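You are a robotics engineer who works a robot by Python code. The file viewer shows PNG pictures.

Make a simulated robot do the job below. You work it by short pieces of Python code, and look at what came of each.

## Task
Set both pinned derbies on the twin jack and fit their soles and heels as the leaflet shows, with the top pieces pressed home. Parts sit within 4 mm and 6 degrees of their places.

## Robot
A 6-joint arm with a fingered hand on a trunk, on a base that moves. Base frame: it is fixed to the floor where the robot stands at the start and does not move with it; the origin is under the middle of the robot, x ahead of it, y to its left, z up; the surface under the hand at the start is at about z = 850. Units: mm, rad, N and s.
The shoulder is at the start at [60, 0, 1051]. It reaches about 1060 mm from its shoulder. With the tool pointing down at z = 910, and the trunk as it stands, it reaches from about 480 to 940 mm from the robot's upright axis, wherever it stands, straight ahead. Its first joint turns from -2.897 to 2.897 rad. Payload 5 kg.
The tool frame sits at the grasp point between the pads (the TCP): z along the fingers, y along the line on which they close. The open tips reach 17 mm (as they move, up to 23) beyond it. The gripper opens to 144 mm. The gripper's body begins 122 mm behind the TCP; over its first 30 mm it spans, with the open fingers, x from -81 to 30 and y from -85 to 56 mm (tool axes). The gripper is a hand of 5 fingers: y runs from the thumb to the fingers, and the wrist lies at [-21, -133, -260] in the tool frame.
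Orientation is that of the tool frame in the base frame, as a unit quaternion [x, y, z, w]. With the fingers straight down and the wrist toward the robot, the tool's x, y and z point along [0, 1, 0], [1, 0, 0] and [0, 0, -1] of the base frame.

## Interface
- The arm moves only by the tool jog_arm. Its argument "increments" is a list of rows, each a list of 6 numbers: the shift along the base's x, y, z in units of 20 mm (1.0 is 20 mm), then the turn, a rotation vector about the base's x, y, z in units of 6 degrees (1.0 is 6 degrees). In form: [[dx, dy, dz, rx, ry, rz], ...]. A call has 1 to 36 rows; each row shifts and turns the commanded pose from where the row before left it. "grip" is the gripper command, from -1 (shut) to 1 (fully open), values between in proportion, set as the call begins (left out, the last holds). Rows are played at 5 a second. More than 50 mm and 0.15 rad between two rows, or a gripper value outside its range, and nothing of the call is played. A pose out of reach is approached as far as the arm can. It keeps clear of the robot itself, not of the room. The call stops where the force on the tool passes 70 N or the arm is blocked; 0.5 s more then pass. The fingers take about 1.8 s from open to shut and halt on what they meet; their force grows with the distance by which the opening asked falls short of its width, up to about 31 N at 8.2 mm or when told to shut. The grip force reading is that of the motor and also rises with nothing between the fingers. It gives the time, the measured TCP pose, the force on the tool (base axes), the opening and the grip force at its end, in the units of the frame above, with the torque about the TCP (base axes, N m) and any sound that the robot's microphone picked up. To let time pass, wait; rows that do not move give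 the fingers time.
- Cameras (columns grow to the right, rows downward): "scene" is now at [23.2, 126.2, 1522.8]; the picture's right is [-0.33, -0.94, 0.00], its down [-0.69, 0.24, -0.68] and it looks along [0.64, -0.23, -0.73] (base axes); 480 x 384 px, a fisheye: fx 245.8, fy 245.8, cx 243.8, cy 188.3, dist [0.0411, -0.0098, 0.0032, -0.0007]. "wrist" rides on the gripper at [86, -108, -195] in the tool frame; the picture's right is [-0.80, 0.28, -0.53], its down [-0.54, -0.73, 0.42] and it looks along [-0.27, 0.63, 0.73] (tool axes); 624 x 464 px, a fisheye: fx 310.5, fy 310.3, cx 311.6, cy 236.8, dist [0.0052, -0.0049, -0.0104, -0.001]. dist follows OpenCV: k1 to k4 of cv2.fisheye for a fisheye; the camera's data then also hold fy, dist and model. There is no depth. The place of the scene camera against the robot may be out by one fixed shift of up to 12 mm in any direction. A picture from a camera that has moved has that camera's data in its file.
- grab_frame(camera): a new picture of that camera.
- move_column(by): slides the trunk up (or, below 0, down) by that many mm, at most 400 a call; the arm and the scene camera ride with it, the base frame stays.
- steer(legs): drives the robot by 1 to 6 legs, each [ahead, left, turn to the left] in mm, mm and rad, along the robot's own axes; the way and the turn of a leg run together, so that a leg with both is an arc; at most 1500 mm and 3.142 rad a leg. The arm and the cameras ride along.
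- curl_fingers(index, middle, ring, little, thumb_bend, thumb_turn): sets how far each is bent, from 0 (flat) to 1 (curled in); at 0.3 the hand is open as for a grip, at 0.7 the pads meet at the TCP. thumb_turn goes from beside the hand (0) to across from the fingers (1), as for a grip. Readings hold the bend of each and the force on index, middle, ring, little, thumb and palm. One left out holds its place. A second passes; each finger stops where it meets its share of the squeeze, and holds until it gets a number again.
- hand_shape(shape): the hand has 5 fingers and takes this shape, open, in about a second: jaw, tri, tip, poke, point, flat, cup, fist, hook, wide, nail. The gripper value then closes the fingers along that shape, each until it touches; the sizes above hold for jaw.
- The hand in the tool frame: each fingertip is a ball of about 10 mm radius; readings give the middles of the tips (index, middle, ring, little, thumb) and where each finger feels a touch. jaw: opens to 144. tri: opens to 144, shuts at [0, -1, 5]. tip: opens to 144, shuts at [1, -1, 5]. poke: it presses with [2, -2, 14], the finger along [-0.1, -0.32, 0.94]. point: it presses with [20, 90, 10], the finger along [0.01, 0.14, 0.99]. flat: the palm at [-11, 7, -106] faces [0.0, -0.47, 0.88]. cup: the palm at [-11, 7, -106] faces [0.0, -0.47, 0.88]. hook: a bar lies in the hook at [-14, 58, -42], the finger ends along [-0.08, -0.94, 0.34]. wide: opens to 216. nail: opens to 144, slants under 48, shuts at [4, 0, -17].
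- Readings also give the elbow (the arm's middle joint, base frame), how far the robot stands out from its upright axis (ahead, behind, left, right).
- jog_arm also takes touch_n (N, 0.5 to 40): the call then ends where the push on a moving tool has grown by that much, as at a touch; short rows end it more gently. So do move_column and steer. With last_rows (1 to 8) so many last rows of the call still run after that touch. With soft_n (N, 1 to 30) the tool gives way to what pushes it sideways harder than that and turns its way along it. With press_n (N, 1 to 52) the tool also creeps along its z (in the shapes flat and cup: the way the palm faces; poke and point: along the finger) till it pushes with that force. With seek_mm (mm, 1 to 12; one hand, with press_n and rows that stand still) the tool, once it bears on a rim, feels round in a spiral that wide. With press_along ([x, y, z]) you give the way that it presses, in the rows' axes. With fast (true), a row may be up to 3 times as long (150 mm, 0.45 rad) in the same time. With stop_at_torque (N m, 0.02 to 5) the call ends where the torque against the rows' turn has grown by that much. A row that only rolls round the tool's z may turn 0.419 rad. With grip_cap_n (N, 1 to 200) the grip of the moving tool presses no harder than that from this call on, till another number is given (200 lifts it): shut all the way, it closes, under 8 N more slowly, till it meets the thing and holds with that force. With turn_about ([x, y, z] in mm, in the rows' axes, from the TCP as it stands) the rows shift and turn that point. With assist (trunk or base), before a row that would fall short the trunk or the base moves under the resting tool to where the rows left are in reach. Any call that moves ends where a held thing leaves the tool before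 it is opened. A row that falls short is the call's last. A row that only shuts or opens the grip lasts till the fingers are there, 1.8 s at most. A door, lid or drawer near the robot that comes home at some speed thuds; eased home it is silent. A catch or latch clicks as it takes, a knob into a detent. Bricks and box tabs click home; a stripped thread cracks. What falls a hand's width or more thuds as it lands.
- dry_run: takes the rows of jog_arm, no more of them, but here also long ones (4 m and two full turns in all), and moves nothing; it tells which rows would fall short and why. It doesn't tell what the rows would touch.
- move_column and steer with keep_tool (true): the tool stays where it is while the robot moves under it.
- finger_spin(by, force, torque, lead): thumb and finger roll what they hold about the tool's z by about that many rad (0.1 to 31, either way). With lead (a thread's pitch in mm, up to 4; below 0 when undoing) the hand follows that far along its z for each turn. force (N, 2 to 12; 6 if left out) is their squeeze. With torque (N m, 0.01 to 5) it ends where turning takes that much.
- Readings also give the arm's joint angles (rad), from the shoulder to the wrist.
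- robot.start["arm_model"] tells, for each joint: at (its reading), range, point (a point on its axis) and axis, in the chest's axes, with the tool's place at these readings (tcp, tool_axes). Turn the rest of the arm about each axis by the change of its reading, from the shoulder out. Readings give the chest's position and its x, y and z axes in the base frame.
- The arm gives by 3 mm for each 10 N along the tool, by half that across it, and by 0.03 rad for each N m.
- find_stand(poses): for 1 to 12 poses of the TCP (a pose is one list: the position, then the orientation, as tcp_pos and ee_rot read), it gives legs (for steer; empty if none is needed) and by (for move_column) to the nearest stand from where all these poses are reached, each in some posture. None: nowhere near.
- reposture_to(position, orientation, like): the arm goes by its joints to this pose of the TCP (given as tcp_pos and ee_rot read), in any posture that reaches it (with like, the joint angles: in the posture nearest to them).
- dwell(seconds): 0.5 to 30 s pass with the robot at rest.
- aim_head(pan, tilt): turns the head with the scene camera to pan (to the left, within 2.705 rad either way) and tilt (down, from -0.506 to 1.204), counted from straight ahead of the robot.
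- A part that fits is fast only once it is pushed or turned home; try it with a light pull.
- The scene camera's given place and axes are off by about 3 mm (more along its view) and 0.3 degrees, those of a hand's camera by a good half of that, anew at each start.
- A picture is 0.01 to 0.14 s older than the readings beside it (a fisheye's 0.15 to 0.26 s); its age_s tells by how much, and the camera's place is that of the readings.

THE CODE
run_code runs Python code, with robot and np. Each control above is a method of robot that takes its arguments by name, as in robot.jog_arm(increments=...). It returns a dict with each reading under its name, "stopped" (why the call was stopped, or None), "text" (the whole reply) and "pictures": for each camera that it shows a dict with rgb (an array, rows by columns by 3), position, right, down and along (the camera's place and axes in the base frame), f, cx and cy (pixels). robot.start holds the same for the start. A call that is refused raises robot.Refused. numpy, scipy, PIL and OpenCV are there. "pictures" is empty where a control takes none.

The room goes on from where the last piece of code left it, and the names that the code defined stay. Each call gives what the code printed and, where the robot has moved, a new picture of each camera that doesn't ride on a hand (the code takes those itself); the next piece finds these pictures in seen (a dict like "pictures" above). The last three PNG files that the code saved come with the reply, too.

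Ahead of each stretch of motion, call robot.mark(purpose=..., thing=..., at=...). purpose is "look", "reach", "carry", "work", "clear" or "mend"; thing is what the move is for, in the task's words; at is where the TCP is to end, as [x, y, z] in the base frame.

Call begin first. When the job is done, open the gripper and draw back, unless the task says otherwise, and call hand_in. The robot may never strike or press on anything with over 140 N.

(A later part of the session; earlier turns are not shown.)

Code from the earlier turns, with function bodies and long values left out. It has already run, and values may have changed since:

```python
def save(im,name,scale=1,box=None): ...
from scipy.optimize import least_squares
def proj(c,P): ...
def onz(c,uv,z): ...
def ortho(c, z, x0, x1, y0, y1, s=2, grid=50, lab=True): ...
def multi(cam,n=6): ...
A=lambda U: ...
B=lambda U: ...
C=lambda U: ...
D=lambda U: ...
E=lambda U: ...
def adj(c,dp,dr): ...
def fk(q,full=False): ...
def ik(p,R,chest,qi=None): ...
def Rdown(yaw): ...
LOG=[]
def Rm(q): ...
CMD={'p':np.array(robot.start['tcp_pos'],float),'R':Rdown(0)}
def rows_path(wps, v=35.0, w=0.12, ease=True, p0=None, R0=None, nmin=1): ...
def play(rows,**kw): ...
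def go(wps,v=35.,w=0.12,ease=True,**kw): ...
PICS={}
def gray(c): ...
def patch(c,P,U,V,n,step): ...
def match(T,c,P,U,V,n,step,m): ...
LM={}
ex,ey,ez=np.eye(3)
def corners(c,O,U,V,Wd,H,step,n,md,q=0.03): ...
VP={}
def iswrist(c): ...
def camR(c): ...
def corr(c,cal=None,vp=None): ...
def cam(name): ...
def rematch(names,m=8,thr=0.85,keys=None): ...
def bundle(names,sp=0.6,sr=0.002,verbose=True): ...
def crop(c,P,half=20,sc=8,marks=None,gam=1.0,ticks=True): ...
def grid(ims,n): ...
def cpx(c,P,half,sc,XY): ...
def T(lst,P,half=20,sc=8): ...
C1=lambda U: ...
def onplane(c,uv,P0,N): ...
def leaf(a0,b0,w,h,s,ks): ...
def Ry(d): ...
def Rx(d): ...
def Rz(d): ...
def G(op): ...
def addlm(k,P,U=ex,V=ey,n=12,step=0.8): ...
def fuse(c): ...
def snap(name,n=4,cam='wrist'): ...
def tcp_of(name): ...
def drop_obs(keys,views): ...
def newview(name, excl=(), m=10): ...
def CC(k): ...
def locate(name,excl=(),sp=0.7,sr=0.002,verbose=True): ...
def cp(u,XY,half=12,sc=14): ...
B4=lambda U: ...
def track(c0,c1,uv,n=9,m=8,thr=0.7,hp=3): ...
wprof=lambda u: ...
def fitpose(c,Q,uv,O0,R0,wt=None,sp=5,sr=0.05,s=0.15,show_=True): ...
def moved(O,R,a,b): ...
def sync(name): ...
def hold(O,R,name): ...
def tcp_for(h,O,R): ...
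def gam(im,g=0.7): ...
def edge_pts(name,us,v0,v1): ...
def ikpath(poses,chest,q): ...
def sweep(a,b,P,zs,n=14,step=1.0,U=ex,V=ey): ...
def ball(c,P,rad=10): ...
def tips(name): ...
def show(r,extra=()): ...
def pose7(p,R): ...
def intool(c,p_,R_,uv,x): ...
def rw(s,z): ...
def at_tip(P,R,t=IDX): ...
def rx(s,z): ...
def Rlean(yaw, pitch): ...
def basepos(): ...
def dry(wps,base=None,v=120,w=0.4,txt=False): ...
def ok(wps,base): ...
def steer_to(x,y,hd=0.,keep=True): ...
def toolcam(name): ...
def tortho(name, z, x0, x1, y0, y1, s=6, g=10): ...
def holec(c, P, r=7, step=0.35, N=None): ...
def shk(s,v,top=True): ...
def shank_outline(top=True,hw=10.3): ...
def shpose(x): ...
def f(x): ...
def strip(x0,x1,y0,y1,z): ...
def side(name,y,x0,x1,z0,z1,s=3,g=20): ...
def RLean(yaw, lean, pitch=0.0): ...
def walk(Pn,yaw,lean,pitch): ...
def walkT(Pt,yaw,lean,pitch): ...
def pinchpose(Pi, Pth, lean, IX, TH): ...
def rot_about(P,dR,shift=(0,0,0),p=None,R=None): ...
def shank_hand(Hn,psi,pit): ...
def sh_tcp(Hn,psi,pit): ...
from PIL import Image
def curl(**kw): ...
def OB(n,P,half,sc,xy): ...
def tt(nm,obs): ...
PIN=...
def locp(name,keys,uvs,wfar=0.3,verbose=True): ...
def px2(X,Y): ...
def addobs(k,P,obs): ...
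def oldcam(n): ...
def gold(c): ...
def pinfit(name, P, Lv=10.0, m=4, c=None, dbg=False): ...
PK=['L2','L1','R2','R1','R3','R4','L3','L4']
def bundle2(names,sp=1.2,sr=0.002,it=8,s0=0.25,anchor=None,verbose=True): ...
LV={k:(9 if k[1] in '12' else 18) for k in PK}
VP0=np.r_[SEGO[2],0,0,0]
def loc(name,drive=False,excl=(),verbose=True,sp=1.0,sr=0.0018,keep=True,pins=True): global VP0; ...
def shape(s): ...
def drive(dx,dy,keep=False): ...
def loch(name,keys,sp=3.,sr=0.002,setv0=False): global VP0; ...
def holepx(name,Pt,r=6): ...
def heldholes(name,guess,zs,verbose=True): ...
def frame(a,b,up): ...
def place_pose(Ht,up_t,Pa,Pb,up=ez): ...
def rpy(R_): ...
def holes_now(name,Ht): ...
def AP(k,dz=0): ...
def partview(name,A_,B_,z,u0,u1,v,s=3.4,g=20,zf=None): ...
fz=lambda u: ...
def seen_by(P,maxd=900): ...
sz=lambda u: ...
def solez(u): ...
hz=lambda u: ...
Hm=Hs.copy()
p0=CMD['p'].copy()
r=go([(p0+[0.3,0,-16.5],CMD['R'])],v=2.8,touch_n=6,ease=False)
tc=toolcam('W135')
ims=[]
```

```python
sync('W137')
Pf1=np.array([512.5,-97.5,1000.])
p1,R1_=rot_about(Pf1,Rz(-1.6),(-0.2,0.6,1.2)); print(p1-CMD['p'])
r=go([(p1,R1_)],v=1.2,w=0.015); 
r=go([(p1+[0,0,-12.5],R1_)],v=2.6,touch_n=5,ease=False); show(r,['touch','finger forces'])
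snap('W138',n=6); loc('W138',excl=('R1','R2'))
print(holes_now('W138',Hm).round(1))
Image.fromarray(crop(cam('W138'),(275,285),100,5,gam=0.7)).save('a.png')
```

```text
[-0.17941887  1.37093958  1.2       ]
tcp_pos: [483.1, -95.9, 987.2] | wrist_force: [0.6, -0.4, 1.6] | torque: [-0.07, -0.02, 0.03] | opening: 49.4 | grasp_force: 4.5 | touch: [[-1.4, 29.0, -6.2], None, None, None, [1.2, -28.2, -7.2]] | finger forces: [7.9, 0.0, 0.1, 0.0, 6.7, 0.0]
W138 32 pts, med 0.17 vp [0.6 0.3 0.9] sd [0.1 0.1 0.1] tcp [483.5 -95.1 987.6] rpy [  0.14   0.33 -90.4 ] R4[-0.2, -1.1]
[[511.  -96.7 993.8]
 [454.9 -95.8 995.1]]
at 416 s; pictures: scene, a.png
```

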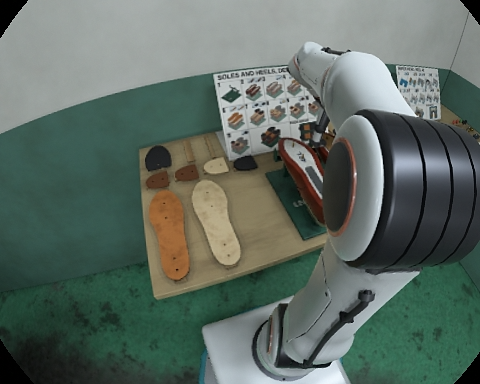

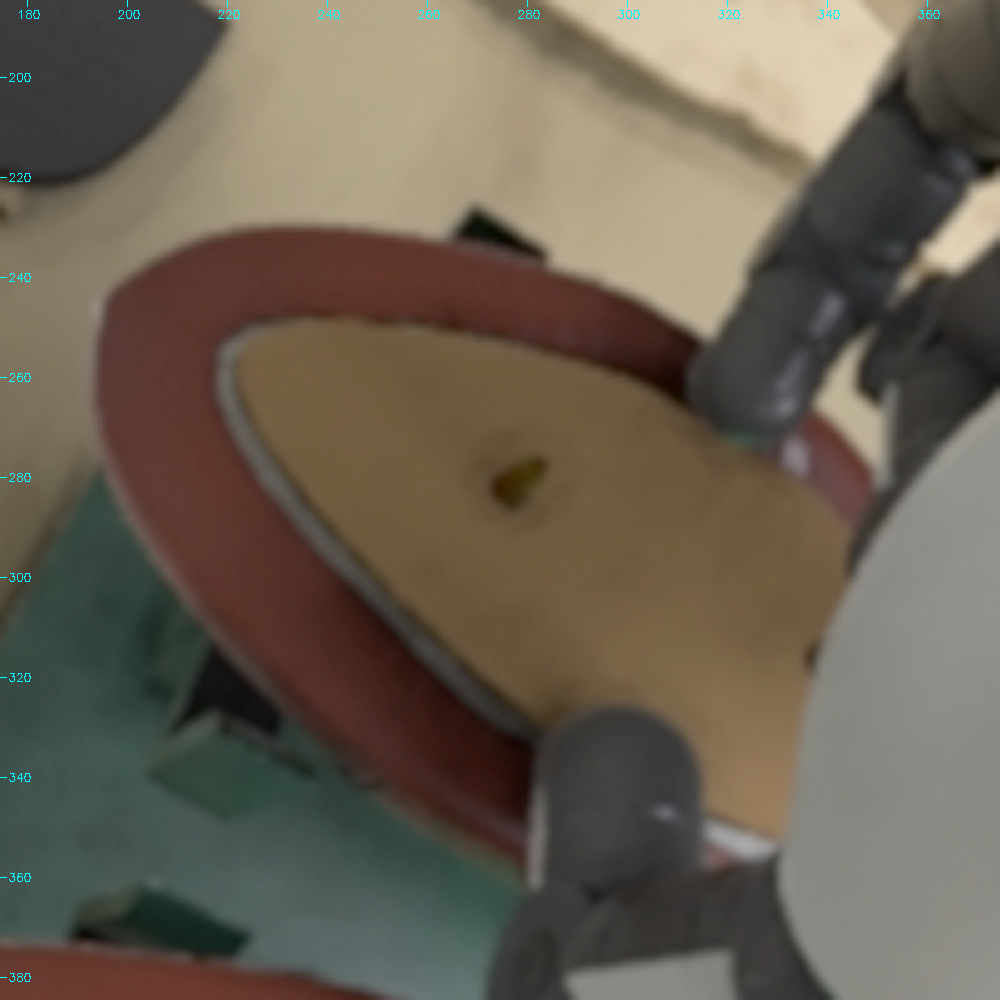

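```python
robot.mark(purpose='clear',thing='cork filler on the right shoe',at=[484,-96,1040])
r=play([[0,0,0,0,0,0],[0,0,0.05,0,0,0],[0,0,.3,0,0,0],[0,0,.8,0,0,0],[0,0,1,0,0,0],[0,0,.5,0,0,0]],grip=G(53),grip_cap_n=200); show(r,['touch','finger forces'])
snap('W139',n=6); loc('W139')
c=cam('W139')
Image.fromarray(crop(c,(275,305),100,5,gam=0.7,marks=[(np.array([AP(k),AP(k,-12)]),(255,0,0),'l') for k in('R1','R2')])).save('a.png')
Image.fromarray(gam(partview('W139',PIN['R1'],PIN['R2'],993,-50,125,50,5,zf=fz),0.8)).save('b.png')
```

```text
tcp_pos: [481.6, -95.3, 1037.0] | wrist_force: [0.5, 0.4, 0.4] | torque: [0.02, -0.01, 0.0] | opening: 52.9 | grasp_force: 0.2 | finger forces: [0.0, 0.0, 0.0, 0.1, 0.1, 0.0]
W139 38 pts, med 0.23 vp [0.3 0.8 0.1] sd [0.1 0.1 0.1] tcp [ 482.6  -94.9 1037.8] rpy [ 8.000e-02  2.600e-01 -9.055e+01] L1[-1.4, 1.5] R2[-1.2, -0.1] R1[-0.1, -0.4] R4[0.1, -1.3]
at 418 s; pictures: scene, a.png, b.png
```

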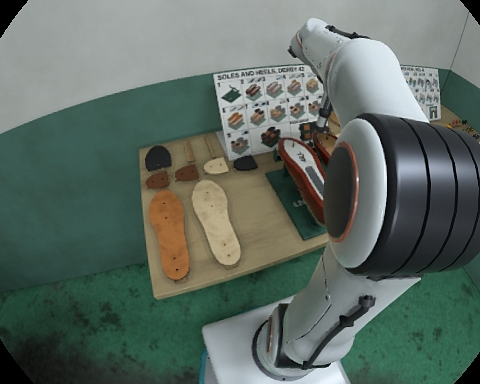

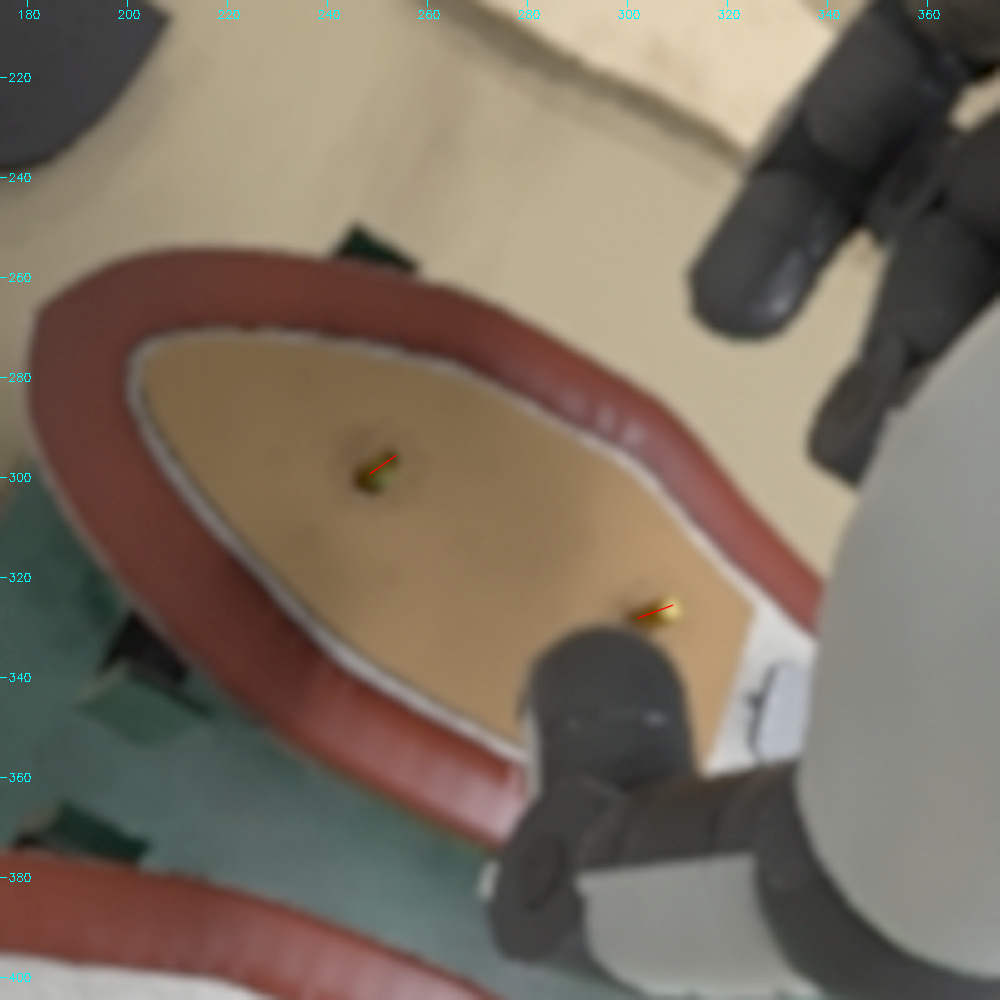

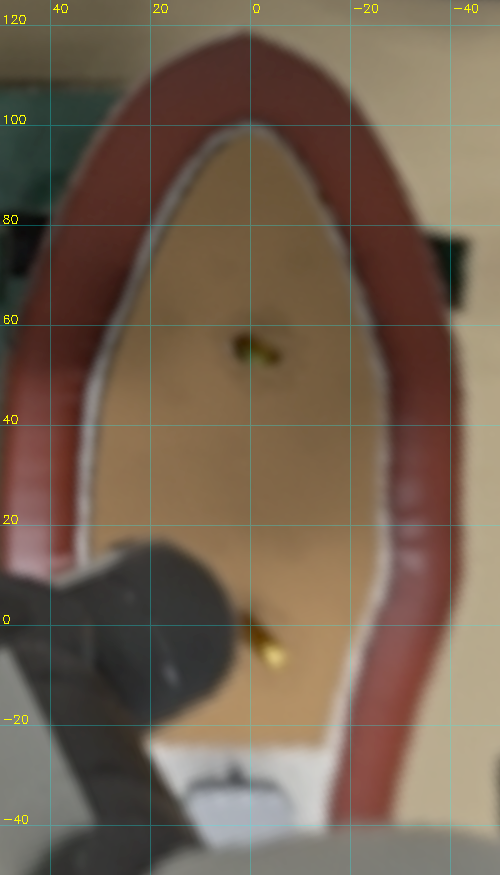

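```python
R90=RLean(90,0,1.5); Rfl=RLean(90,6,1.5); print((Rfl@ez).round(2))
def chain(base):
    t=[((600,-372,1030),Rdown(0)),((700,-372,980),Rdown(80)),((786,-372,900),Rfl),((786,-372,866),Rfl),((600,-200,1050),R90),((476,24,1008),Rfl),
       ((430,-355,1000),R90),((428,-355,870),R90),((412,24,1060),R90),((412,24,995),R90),((428,285,870),R90),((412,-97,1060),R90),((412,-97,995),R90),((428,419,870),R90),((428,-490,870),R90)]
    return ok(t,[base[0],base[1],basepos()[2]])
for b in [(20,-170),(45,-130),(20,-200),(40,-170),(0,-220),(60,-100)]: print(b,chain(b))
```

```text
[ 0.1   0.03 -0.99]
Traceback (most recent call last):
  File "code210", line 6, in <module>
    for b in [(20,-170),(45,-130),(20,-200),(40,-170),(0,-220),(60,-100)]: print(b,chain(b))
                                                                                   ~~~~~^^^
  File "code210", line 5, in chain
    return ok(t,[base[0],base[1],basepos()[2]])
  File "code89", line 3, in ok
    t=dry(wps,base,txt=True)
  File "code88", line 9, in dry
    t=robot.dry_run(increments=np.array(rows).tolist())['text'].split('\n')[0]
      ~~~~~~~~~~~~~^^^^^^^^^^^^^^^^^^^^^^^^^^^^^^^^^^^^
Refused: row 15 goes too far
at 418 s; pictures: scene
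```

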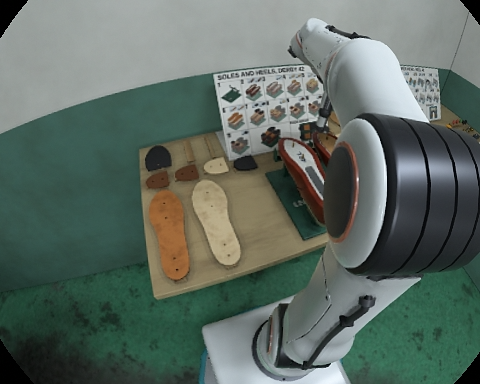

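```python
def okb(t,base): return ok(t,[base[0],base[1],basepos()[2]])
st=[((620,-300,1030),Rdown(0)),((680,-340,990),Rdown(80))]
def chain(base):
    a=okb(st+[((786,-372,900),Rfl),((786,-372,866),Rfl),((600,-200,1050),R90),((476,24,1008),Rfl),((430,-355,1000),R90),((428,-355,870),R90),((412,24,1060),R90),((412,24,995),R90)],base)
    b=okb(st+[((428,-490,1000),R90),((428,-490,870),R90),((412,-97,1060),R90),((412,-97,995),R90),((428,285,870),R90),((428,419,870),R90)],base)
    return a,b
for b in [(20,-170),(45,-130),(20,-200),(40,-170),(0,-220),(60,-100),(20,-260)]: print(b,chain(b))
```

```text
(20, -170) ('3, 4, 5, 6, 7, 8, 9, 10:is stretched:68.0', '3, 4, 5:at its end (1 :130.0')
(45, -130) ('3, 4, 7, 8, 9:is stretched:61.0', '3, 4, 5:at its end (1 :170.0')
(20, -200) ('3, 4, 7:is stretched:45.0', '3, 4, 5:at its end (1 :107.0')
(40, -170) ('3, 4, 7, 8:is stretched:34.0', '3, 4, 5:at its end (1 :137.0')
(0, -220) ('3, 4, 5:is stretched:65.0', '3, 4, 5:at its end (1 :83.0')
(60, -100) ('3, 4, 7, 8, 9:at its end (1 :67.0', '3, 4, 5:at its end (1 :196.0')
(20, -260) ('3:is stretched:4.0', '3, 4:at its end (1 :62.0')
at 418 s; pictures: scene
```

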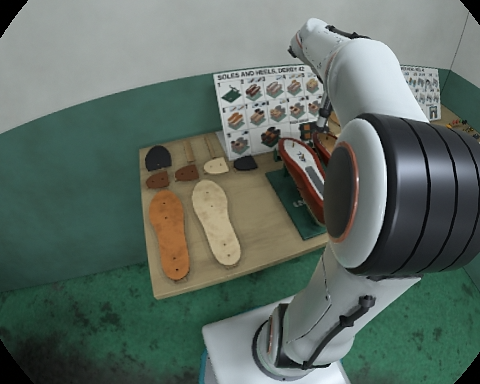

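```python
Rm90=RLean(-90,0,1.5)
def chain(base):
    a=okb(st+[((786,-372,900),Rfl),((786,-372,866),Rfl),((600,-200,1050),R90),((476,24,1008),Rfl),((430,-355,1000),R90),((428,-355,870),R90),((412,24,1060),R90),((412,24,995),R90)],base)
    b=okb(st+[((428,285,1000),R90),((428,285,870),R90),((412,-97,1060),R90),((412,-97,995),R90),((428,419,870),R90)],base)
    c=okb([((600,-400,1050),Rm90),((428,-490,1000),Rm90),((428,-490,870),Rm90),((412,-97,1060),Rm90),((412,-97,995),Rm90),((750,-520,870),RLean(-90,-6,1.5)),((480,-97,1005),RLean(-90,-6,1.5))],base)
    return a,b,c
for b in [(45,-250),(35,-255),(30,-270),(50,-230),(20,-290)]: print(b,chain(b))
```

```text
(45, -250) ('ok', 'ok', 'ok')
(35, -255) ('ok', 'ok', 'ok')
(30, -270) ('ok', 'ok', 'ok')
(50, -230) ('ok', 'ok', 'ok')
(20, -290) ('ok', 'ok', 'ok')
at 418 s; pictures: scene
```

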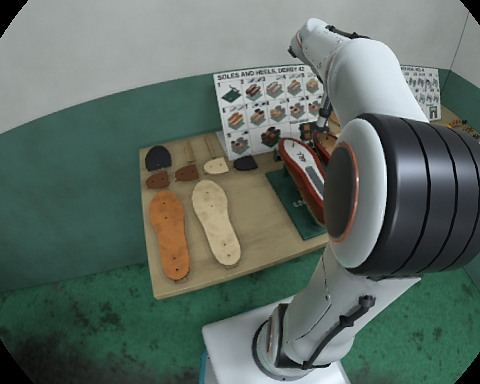

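```python
robot.mark(purpose='reach',thing='cork filler for the left shoe',at=[786,-372,868])
r=drive(41,-265); show(r,['chest position'])
if not r['stopped']:
    b=basepos(); r=drive(45-b[0],-255-b[1],keep=True); show(r,['chest position','joint angles'])
if not r['stopped']:
    r=shape('tri')
    p0=CMD['p'].copy()
    wps=[((575,-372,1045),Rdown(-30)),((625,-385,1035),Rdown(30)),((690,-378,975),Rfl)]
    print(dry(wps))
    r=go(wps,v=40,w=0.14,grip=G(80)); show(r,['joint angles'])
snap('W140',n=6); loc('W140',drive=True)
save(PICS['W140'],'a.png',2)
```

```text
tcp_pos: [523.3, -354.5, 1038.3] | wrist_force: [0.4, -0.9, 0.2] | torque: [0.0, 0.0, -0.03] | opening: 52.9 | grasp_force: 0.1 | chest position: [43.9, -41.4, 951.6]
tcp_pos: [524.1, -356.9, 1038.3] | wrist_force: [0.2, 0.5, -0.1] | torque: [0.0, -0.02, 0.0] | opening: 52.9 | grasp_force: 0.0 | chest position: [44.4, -258.2, 952.3] | joint angles: [-0.079, -0.147, 0.0, 1.831, -1.225, 1.852, 1.122]
every row is in reach
tcp_pos: [689.7, -378.0, 974.4] | wrist_force: [0.6, 0.4, -0.2] | torque: [-0.03, 0.02, -0.01] | opening: 80.5 | grasp_force: 0.0 | joint angles: [0.429, 0.56, 0.0, 1.103, -0.044, 2.065, -2.719]
W140 47 pts, med 0.17 vp [-0.4 -0.1  0.2] sd [0.1 0.1 0.2] tcp [ 689.4 -379.2  974.1] rpy [-6.08 -1.76 89.75] R1[0.2, 0.2]
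at 431 s; pictures: scene, a.png
```

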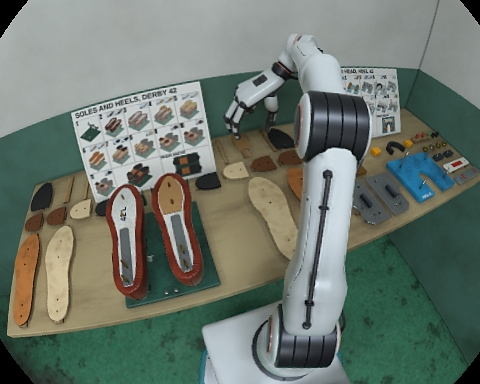

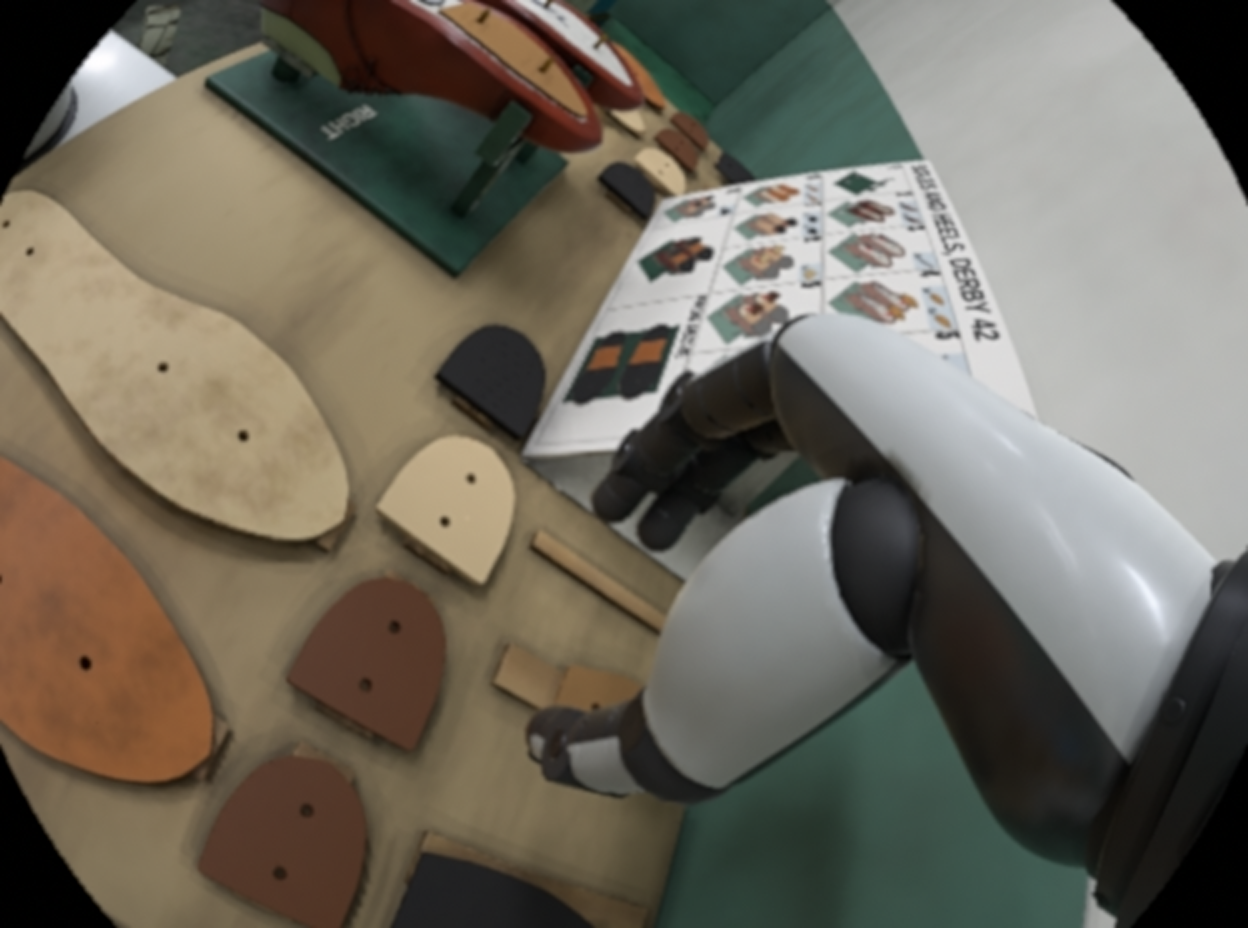

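```python
print(seen_by([[767,-372,862]])); print(seen_by([[823,-373,862]]))
ks=['W140','W137','W139','W45','W46','W47','W54','W57']
ims=[gam(ortho(cam(k),862.5,730,875,-420,-325,3.2,grid=10),0.7) for k in ks]
Image.fromarray(np.vstack([np.hstack(ims[:4]),np.hstack(ims[4:])])).save('a.png')
print([cam(k)['position'].round().tolist() for k in ks])
```

```text
[(386, 'W16'), (400, 'W41'), (465, 'W15'), (496, 'W10'), (692, 'W138'), (694, 'W137')]
[(296, 'W28'), (298, 'W25'), (298, 'W27'), (299, 'W26'), (307, 'W29'), (310, 'W46')]
[[584.0, -489.0, 1154.0], [567.0, 9.0, 1190.0], [568.0, 9.0, 1232.0], [647.0, -435.0, 1042.0], [647.0, -435.0, 1040.0], [654.0, -252.0, 1080.0], [637.0, -259.0, 1065.0], [675.0, -205.0, 1066.0]]
at 431 s; pictures: a.png
```

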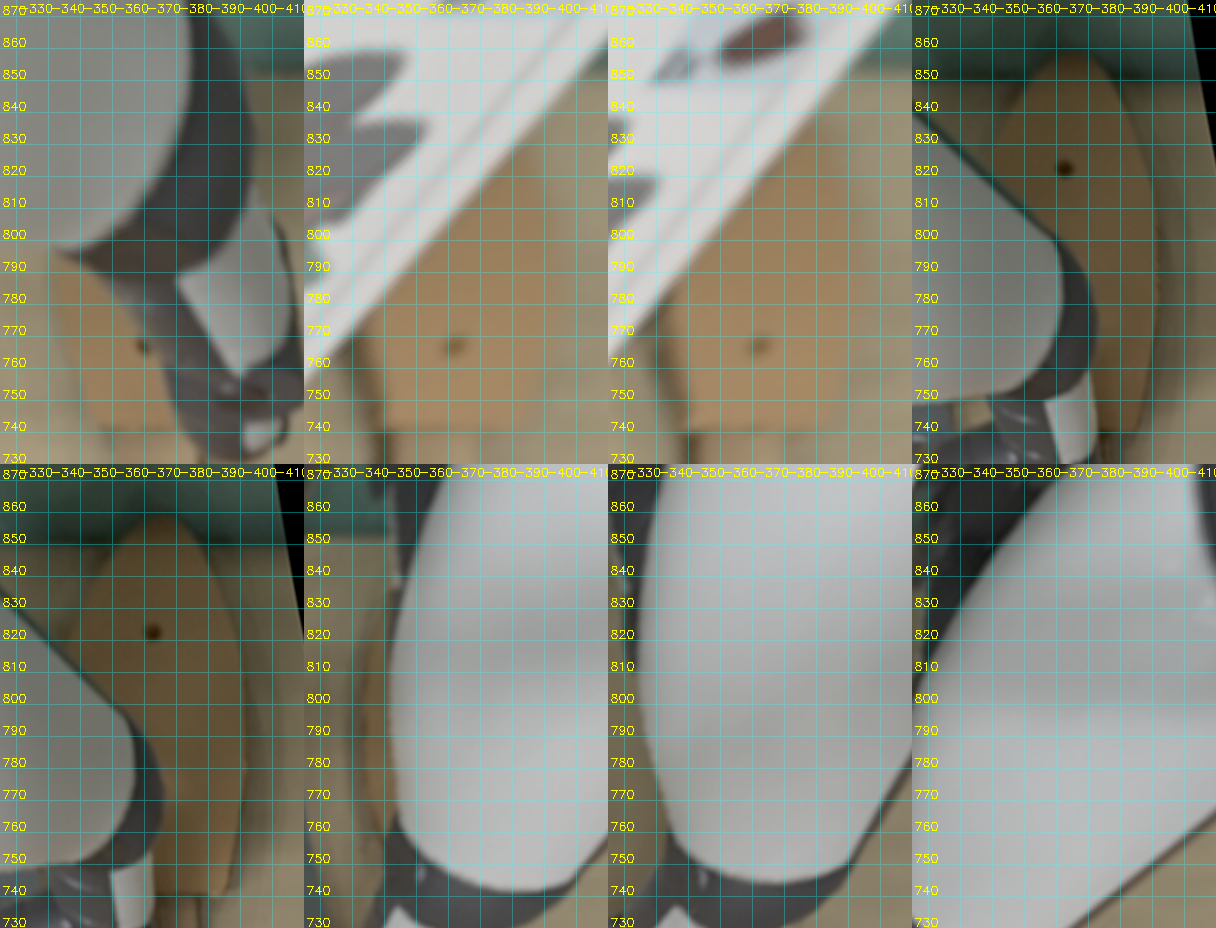

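```python
sync('W140')
Rfl=RLean(93.5,6,1.5)
r=go([((768,-373,905),Rfl)],v=28,grip=G(74))
r=go([((785,-372.5,888),Rfl)],v=5,touch_n=4); show(r,['fingertips','touch'])
snap('W141',n=6); loc('W141'); print(tips('W141')[[0,1,4]].round(1))
save(PICS['W141'],'a.png',2)
Image.fromarray(gam(ortho(cam('W141'),863.5,720,875,-430,-315,5,grid=10),0.7)).save('b.png')
```

```text
tcp_pos: [786.2, -372.3, 888.5] | wrist_force: [-0.1, 0.9, 0.1] | torque: [0.01, 0.02, 0.01] | opening: 73.3 | grasp_force: 0.1 | fingertips: [[12.1, 47.3, 5.8], [-12.3, 46.7, 4.6], [-35.2, -10.3, -77.8], [-50.9, -11.6, -87.4], [0.1, -47.9, 5.0]]
W141 33 pts, med 0.13 vp [-1.3  0.4  0.1] sd [0.1 0.1 0.1] tcp [ 785.2 -372.5  888.5] rpy [-5.82 -1.51 93.45] 
[[ 770.9 -325.8  882.8]
 [ 795.1 -325.   886.4]
 [ 788.5 -420.1  882.3]]
at 435 s; pictures: scene, a.png, b.png
```

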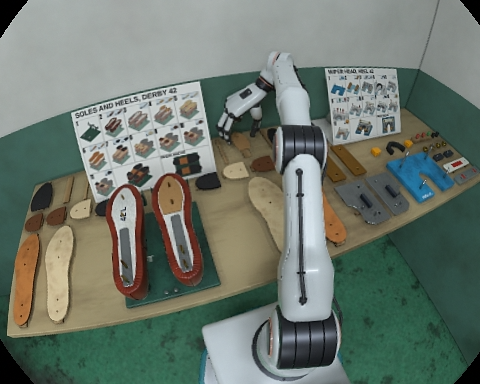

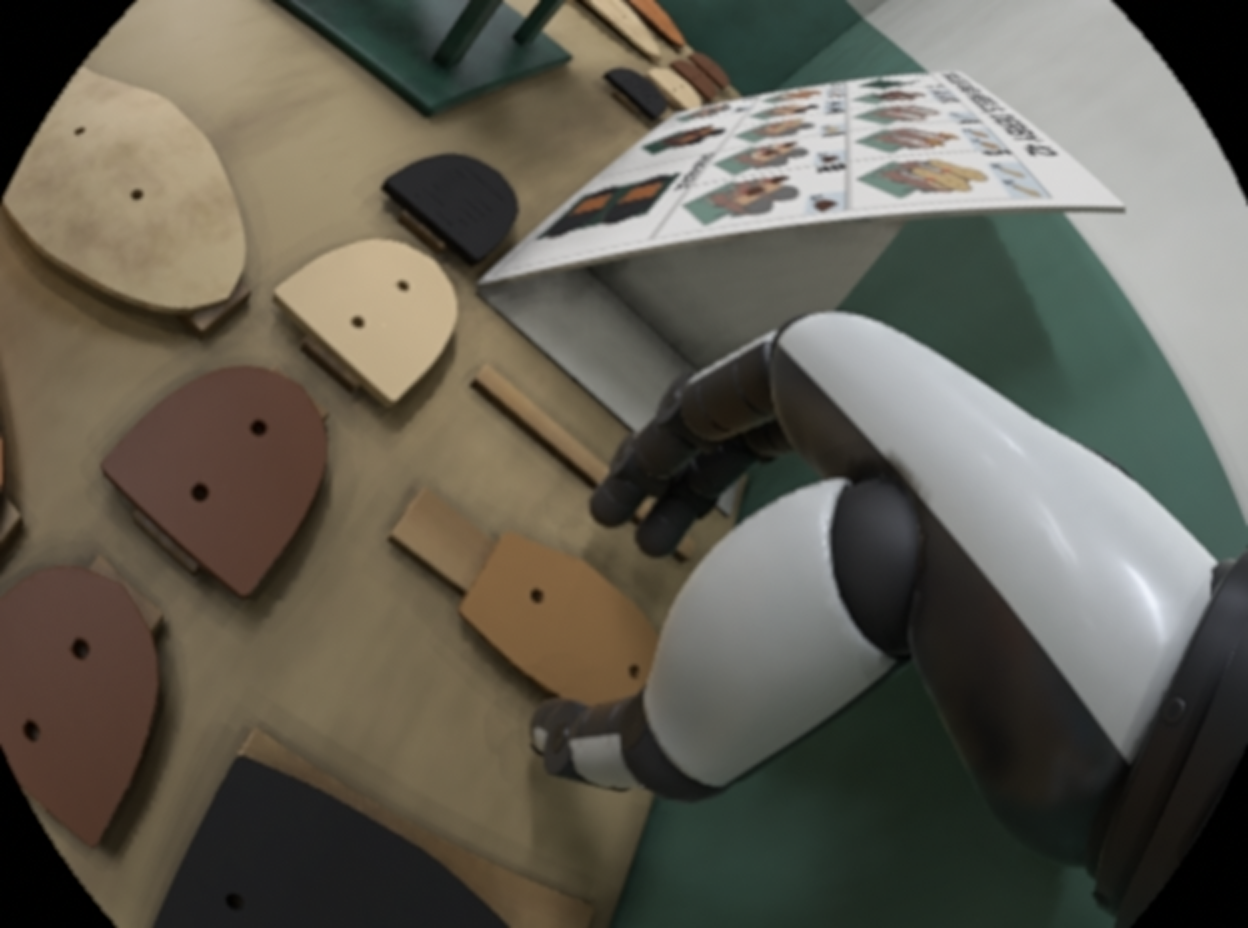

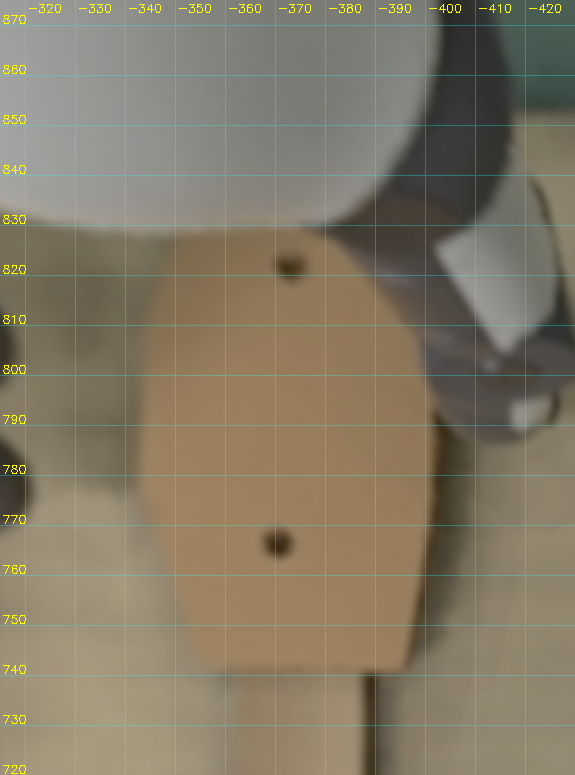

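```python
F1=np.array([821.6,-373,863.2]); F2=np.array([766.0,-370.6,863.5])
sync('W141')
Rfl=RLean(91.5,6.3,1.3)
r=go([((789,-372.3,880),Rfl),((789,-372.3,867),Rfl)],v=4.5,w=0.03,touch_n=3,grip=G(70)); show(r,['fingertips','touch','finger forces'])
snap('W142',n=6); loc('W142'); print(tips('W142')[[0,1,4]].round(1))
save(PICS['W142'],'a.png',3,(130,200,430,440))
```

```text
stopped: stopped in row 7: the force on the tool changed by as much as was asked; the commanded pose now lies on the row's line, as far along as the tool got | tcp_pos: [789.8, -370.9, 870.5] | wrist_force: [0.6, 0.6, 0.4] | torque: [0.02, -0.01, -0.03] | opening: 69.6 | grasp_force: 0.0 | fingertips: [[12.2, 46.0, 5.7], [-12.0, 45.5, 5.1], [-35.1, -10.2, -77.9], [-52.7, -11.7, -86.7], [-0.5, -45.9, 4.1]] | finger forces: [0.0, 0.0, 0.0, 0.0, 0.3, 0.0]
W142 27 pts, med 0.13 vp [-1.   0.1 -0.8] sd [0.1 0.1 0.2] tcp [ 789.7 -371.5  868.7] rpy [-6.58 -1.12 91.55] 
[[ 776.9 -325.7  862.6]
 [ 800.9 -325.6  865.9]
 [ 791.9 -417.3  863.8]]
at 437 s; pictures: scene, a.png
```

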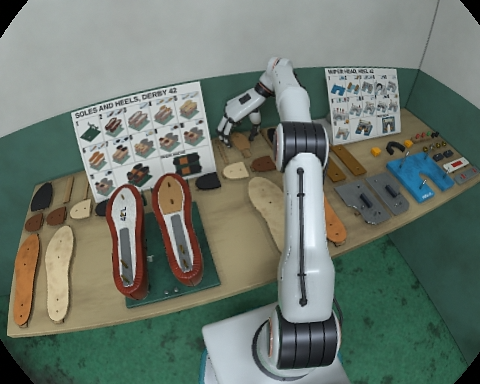

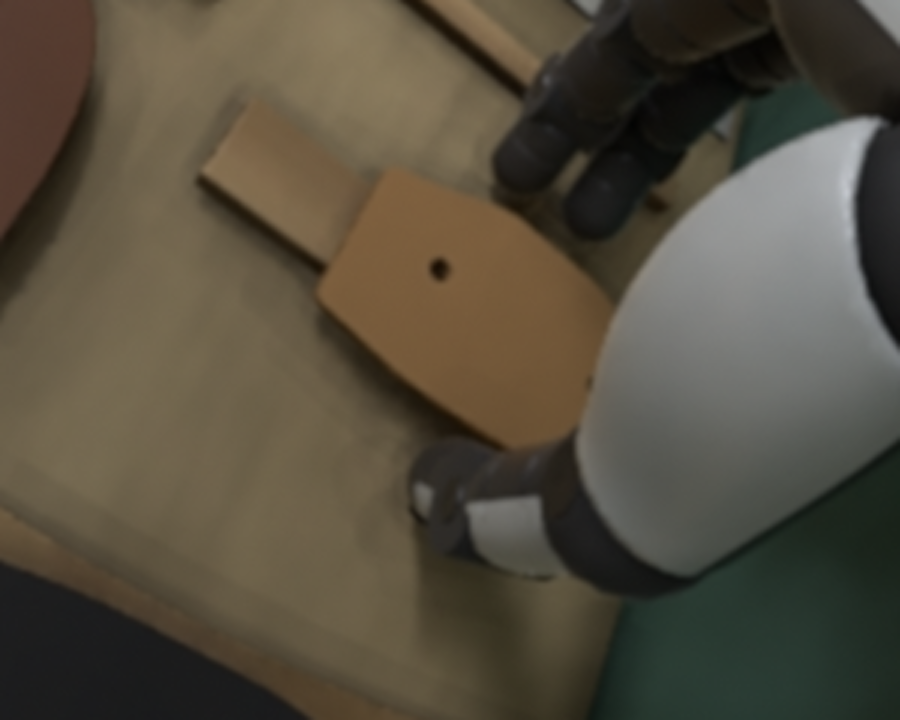

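```python
r=play([[0,-0.03,-0.02,0,0,0]]+[[0,0,0,0,0,0]]*4,grip=G(44),grip_cap_n=8); show(r,['fingertips','touch','finger forces'])
snap('W143',n=6); loc('W143')
save(PICS['W143'],'a.png',3,(130,200,430,440))
Image.fromarray(gam(np.hstack([ortho(cam(k),863.5,730,840,-420,-325,6,grid=10) for k in ('W142','W143')]),0.7)).save('b.png')
```

```text
tcp_pos: [790.9, -372.0, 869.2] | wrist_force: [-0.2, -0.4, 0.7] | torque: [0.0, 0.01, -0.04] | opening: 53.0 | grasp_force: 7.6 | fingertips: [[12.9, 36.6, 6.1], [-11.9, 36.1, 4.5], [-36.3, -8.7, -91.3], [-51.9, -8.2, -100.4], [0.5, -37.3, 4.1]] | touch: [[12.0, 30.6, 7.3], [-10.2, 29.4, 7.4], None, None, [0.3, -28.7, 4.9]] | finger forces: [4.6, 3.2, 0.0, 0.0, 7.7, 0.0]
W143 23 pts, med 0.14 vp [-1.2  0.1 -0.3] sd [0.1 0.1 0.2] tcp [ 790.3 -372.5  868.3] rpy [-6.57 -1.29 91.54]
at 439 s; pictures: scene, a.png, b.png
```

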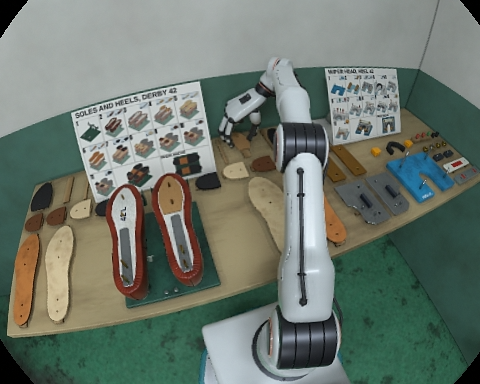

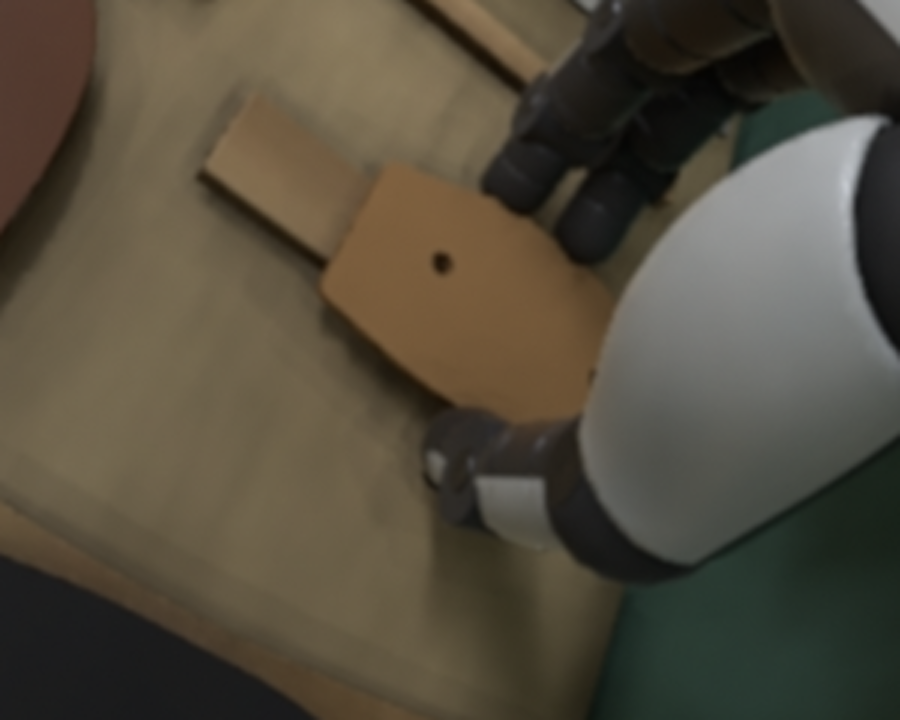

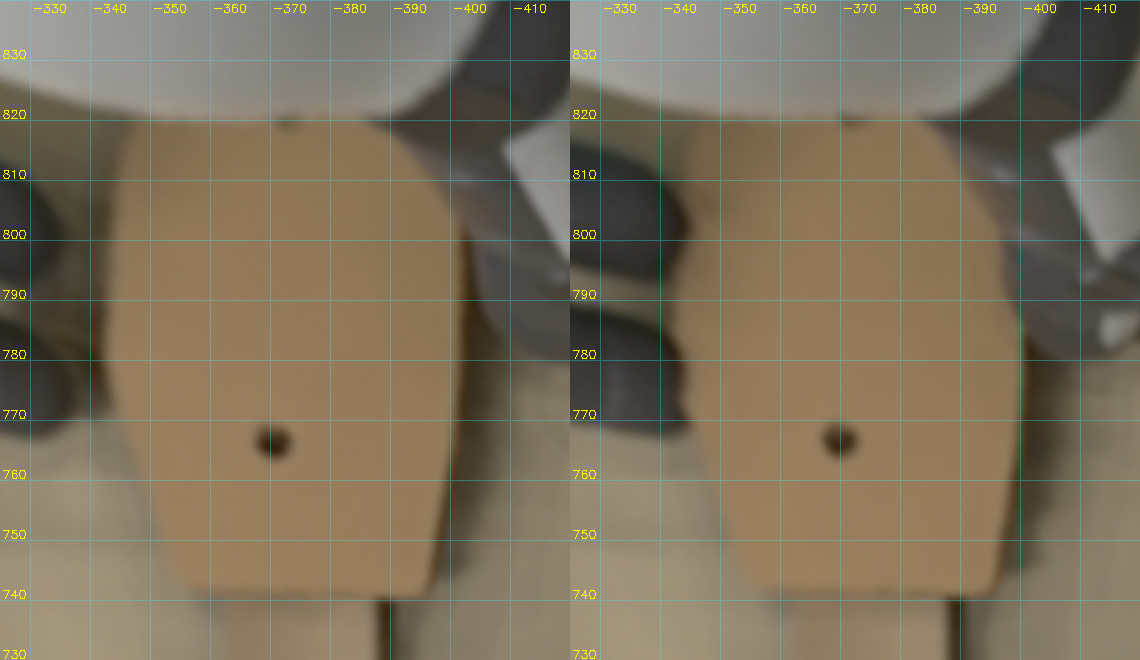

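```python
p_,R_=tcp_of('W143'); Hm=(np.array([[822.5,-371.8,862.9],[766.6,-369.9,863.5]])-p_)@R_; UPt=R_.T@ez; print(Hm.round(1))
for k in ['h35']: LM[k]['gone']=True
robot.mark(purpose='carry',thing='cork filler for the left shoe',at=[480,24,1008])
sync('W143')
pH,RH=place_pose(Hm,UPt,AP('L1',3.3+3.5),AP('L2',3.3+3.5)); print(pH.round(1),rpy(RH))
p0=CMD['p'].copy()
wps=[(p0+[-6,0,14],CMD['R']),((740,-372,930),CMD['R']),((620,-300,1040),RH),((560,-40,1050),RH)]
print(dry(wps+[(pH,RH)]))
r=play(rows_path(wps[:1],v=6,ease=False)); 
if not r['stopped']: r=go(wps[1:],v=42)
show(r,['touch','finger forces'])
snap('W144',n=6); loc('W144')
Hn=heldholes('W144',[Hm[1,:2]],[Hm[1,2]])
save(PICS['W144'],'a.png',2)
c=cam('W144')
Image.fromarray(np.hstack([crop(c,PIN[k]-[0,0,4],14,9,gam=0.8,marks=[(np.array([AP(k),AP(k,-15 if k[1] in '12' else -32)]),(255,0,0),'l')]) for k in ('L1','L2','L3','R1','R2')])).save('b.png')
```

```text
[[-31.4  -0.3   9.1]
 [ 24.    3.1   2.2]]
[ 480.5   22.1 1016.6] [-6.47 -1.3  93.67]
every row is in reach
tcp_pos: [558.4, -38.4, 1050.4] | wrist_force: [0.1, -0.1, 0.5] | torque: [0.01, 0.0, -0.02] | opening: 50.7 | grasp_force: 7.9 | touch: [[11.3, 28.8, 6.2], [-10.8, 28.2, 8.1], None, None, [1.0, -28.7, 5.5]] | finger forces: [4.2, 2.7, 0.0, 0.1, 7.1, 0.0]
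W144 19 pts, med 0.23 vp [ 0.3  1.7 -1.2] sd [0.1 0.1 0.2] tcp [ 559.6  -37.9 1049.1] rpy [-6.28 -1.   94.11] L2[1.1, -1.0] L1[1.9, -1.7] R2[-0.1, 0.4] R1[-0.1, -0.0] L4[-1.5, 0.3]
hole [24.    3.58  2.15] px [277.1 286.8] contrast 139 dia 5.8
spacings []
at 444 s; pictures: scene, a.png, b.png
```

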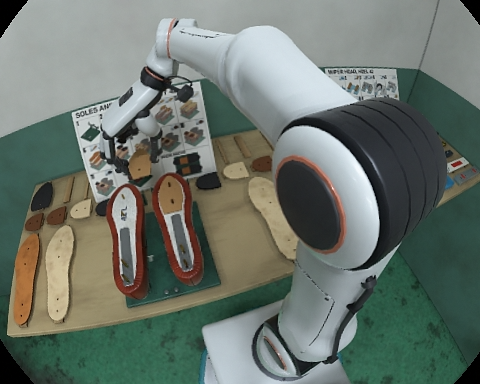

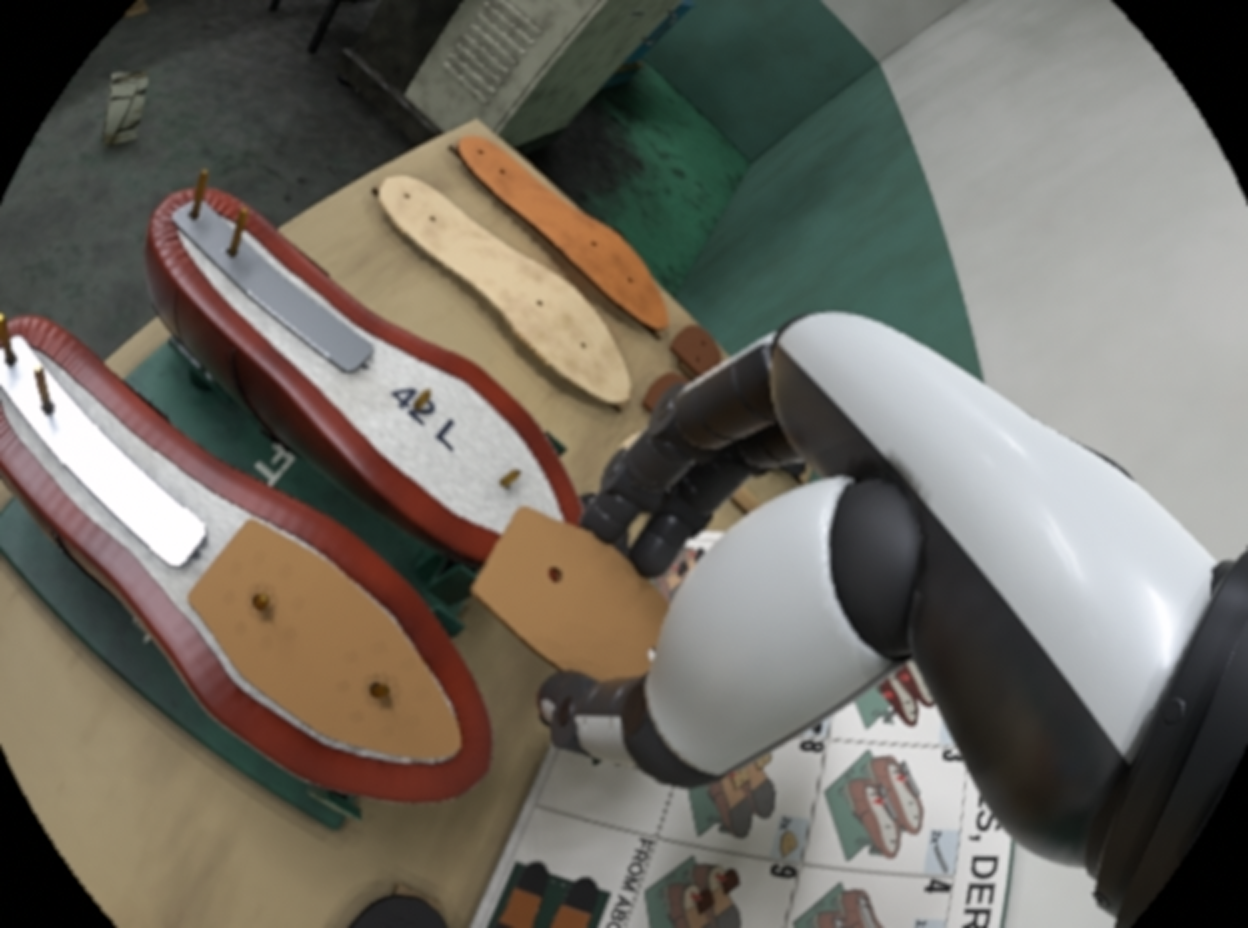

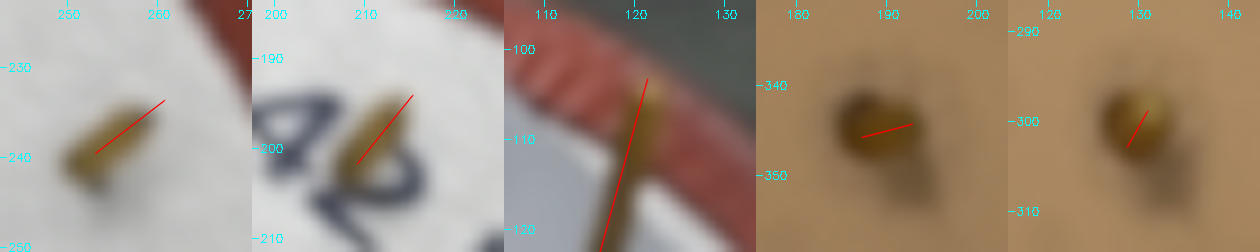

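```python
def pintri(k,names,Lv=None,m=3,z=None,verbose=True,upd=True,minc=0.88):
    P0=PIN[k].copy(); obs=[]
    for n in names:
        if np.linalg.norm(cam(n)['position']-P0)>520: continue
        o=pinfit(n,P0,Lv or LV[k],m=m)
        if o and o[1]>minc and o[2]>0.05 and np.linalg.norm(o[0]-proj(cam(n),P0))<m+2.5:
            c=cam(n); d=proj(c,P0-[0,0,10])-proj(c,P0); L_=np.linalg.norm(d); d/=L_
            obs.append((n,c,o[0],d,0.35 if L_>5 else 0.7))
    def f(x):
        r=[]
        for n,c,uv,d,wa in obs:
            e=proj(c,x)-uv; r+=[(e[0]*d[1]-e[1]*d[0])/0.3,wa*(e@d)/0.3]
        r=np.array(r); return np.r_[np.sign(r)*np.sqrt(2*(np.sqrt(1+r**2)-1)),(x[:2]-P0[:2])/3,(x[2]-(P0[2] if z is None else z))/0.6]
    s=least_squares(f,P0); sd_=np.sqrt(np.diag(np.linalg.inv(s.jac.T@s.jac)))
    if verbose: print(k,P0.round(1),'->',s.x.round(1),'sd',sd_.round(1),' '.join(f"{n}{(proj(c,s.x)-uv).round(1).tolist()}" for n,c,uv,d,wa in obs))
    if upd and len(obs): PIN[k]=s.x.copy(); LM['p'+k]['P']=s.x.copy()
    return s.x
for n in ['W135','W136','W137','W138','W139','W140','W144']: loc(n,pins=False,keep=False,verbose=False) if False else None
for k in PK:
    for n in list(LM['p'+k]['obs']):
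        if int(n[1:])>=122: LM['p'+k]['obs'].pop(n)
def reloc(n):
    global VP0
    v=VP0.copy(); VP0=VP[n].copy(); VP0[3:5]=0; loc(n,pins=False,keep=False); VP0=v
for n in ['W135','W137','W139','W140','W144']: reloc(n)
for k in PK: pintri(k,['W135','W137','W139','W140','W144'],upd=False)
```

```text
W135 35 pts, med 0.13 vp [-0.3 -0.4 -0.2] sd [0.1 0.1 0.2] tcp [ 486.   -96.2 1005.2] rpy [  0.13   0.46 -89.01] 
W137 32 pts, med 0.14 vp [ 0.2  0.  -0.3] sd [0.1 0.1 0.2] tcp [484.9 -97.2 995.9] rpy [  0.15   0.29 -89.01] 
W139 34 pts, med 0.17 vp [-0.2  0.9  0.1] sd [0.2 0.1 0.2] tcp [ 482.2  -94.7 1037.8] rpy [  0.18   0.25 -90.53] 
W140 46 pts, med 0.17 vp [-0.4 -0.1  0.2] sd [0.1 0.1 0.2] tcp [ 689.4 -379.2  974.1] rpy [-6.09 -1.75 89.74] 
W144 16 pts, med 0.2 vp [ 0.8  1.9 -0.9] sd [0.3 0.2 0.2] tcp [ 560.1  -37.8 1049.4] rpy [-6.12 -1.01 94.11] 
L2 [ 456.6   23.9 1001.6] -> [ 456.7   22.9 1001.6] sd [0.3 1.  0.6] W144[0.1, -0.1]
L1 [ 512.8   24.  1000.7] -> [ 511.7   22.6 1000.9] sd [0.2 0.1 0.5] W135[-0.3, -0.2] W137[-0.3, -0.2] W139[0.3, -0.1] W144[-0.1, -1.4]
R2 [ 456.5  -98.  1001. ] -> [ 456.6  -97.2 1001.1] sd [0.2 0.3 0.6] W139[-1.8, 0.2] W144[-0.0, -0.4]
R1 [ 512.5  -97.5 1000.5] -> [ 512.3  -97.5 1000.8] sd [0.2 0.3 0.5] W137[-1.7, 1.2] W139[-0.0, -0.8] W140[0.3, -0.1] W144[-0.8, -0.3]
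R3 [ 330.2  -98.3 1010.4] -> [ 330.8  -97.3 1010.4] sd [0.8 0.4 0.6] W144[-0.0, -0.0]
R4 [ 297.   -98.5 1010. ] -> [ 296.7  -97.  1010. ] sd [1.1 0.5 0.6] W135[0.1, 0.1] W137[-0.2, 0.0] W139[0.2, -0.2]
L3 [ 330.3   22.9 1009.2] -> [ 330.3   22.9 1009.2] sd [3.  3.  0.6] 
L4 [ 297.1   22.7 1010. ] -> [ 297.6   24.9 1010. ] sd [0.9 0.9 0.6] W144[-0.1, 0.2]
at 444 s; pictures: none, as the robot has not moved
```

```python
c=cam('W144')
print(onz(c,np.array([251.9,240.5]),988.5).round(1),onz(c,np.array([208.2,202.3]),990).round(1))
print([onz(c,pinfit('W144',PIN[k],9,3)[0],PIN[k][2]).round(1) for k in('L1','L2')])
def setpin(k,xy): PIN[k][:2]=xy; LM['p'+k]['P']=PIN[k].copy()
setpin('L1',(511.7,22.3)); setpin('L2',(455.9,22.8)); setpin('R1',(512.3,-97.3)); setpin('R2',(456.4,-97.2)); setpin('R3',(330.2,-97.1)); setpin('R4',(297.0,-97.0)); setpin('L3',(330.0,23.8)); setpin('L4',(296.9,24.1))
loc('W144',keep=False)
tc=toolcam('W144'); print(proj(tc,Hm).round(1))
Image.fromarray(np.hstack([crop(tc,Hm[i],10,16,gam=0.8,marks=[(Hm[i],(255,0,0))]) for i in (0,1)])).save('a.png')
```

```text
[512.9  23.3 988.5] [456.6  23.1 990. ]
[array([ 512.6,   21.5, 1000.7]), array([ 456.7,   22.7, 1001.6])]
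W144 21 pts, med 0.32 vp [ 0.1  1.8 -0.9] sd [0.1 0.1 0.1] tcp [ 559.4  -37.9 1049.4] rpy [-6.23 -1.04 94.09] L2[-0.1, -0.3] L1[0.1, -0.8] R2[0.5, -0.0] R1[-0.1, -0.0] L4[-0.7, 0.2]
[[328.6 326.4]
 [276.9 287.2]]
at 444 s; pictures: a.png
```

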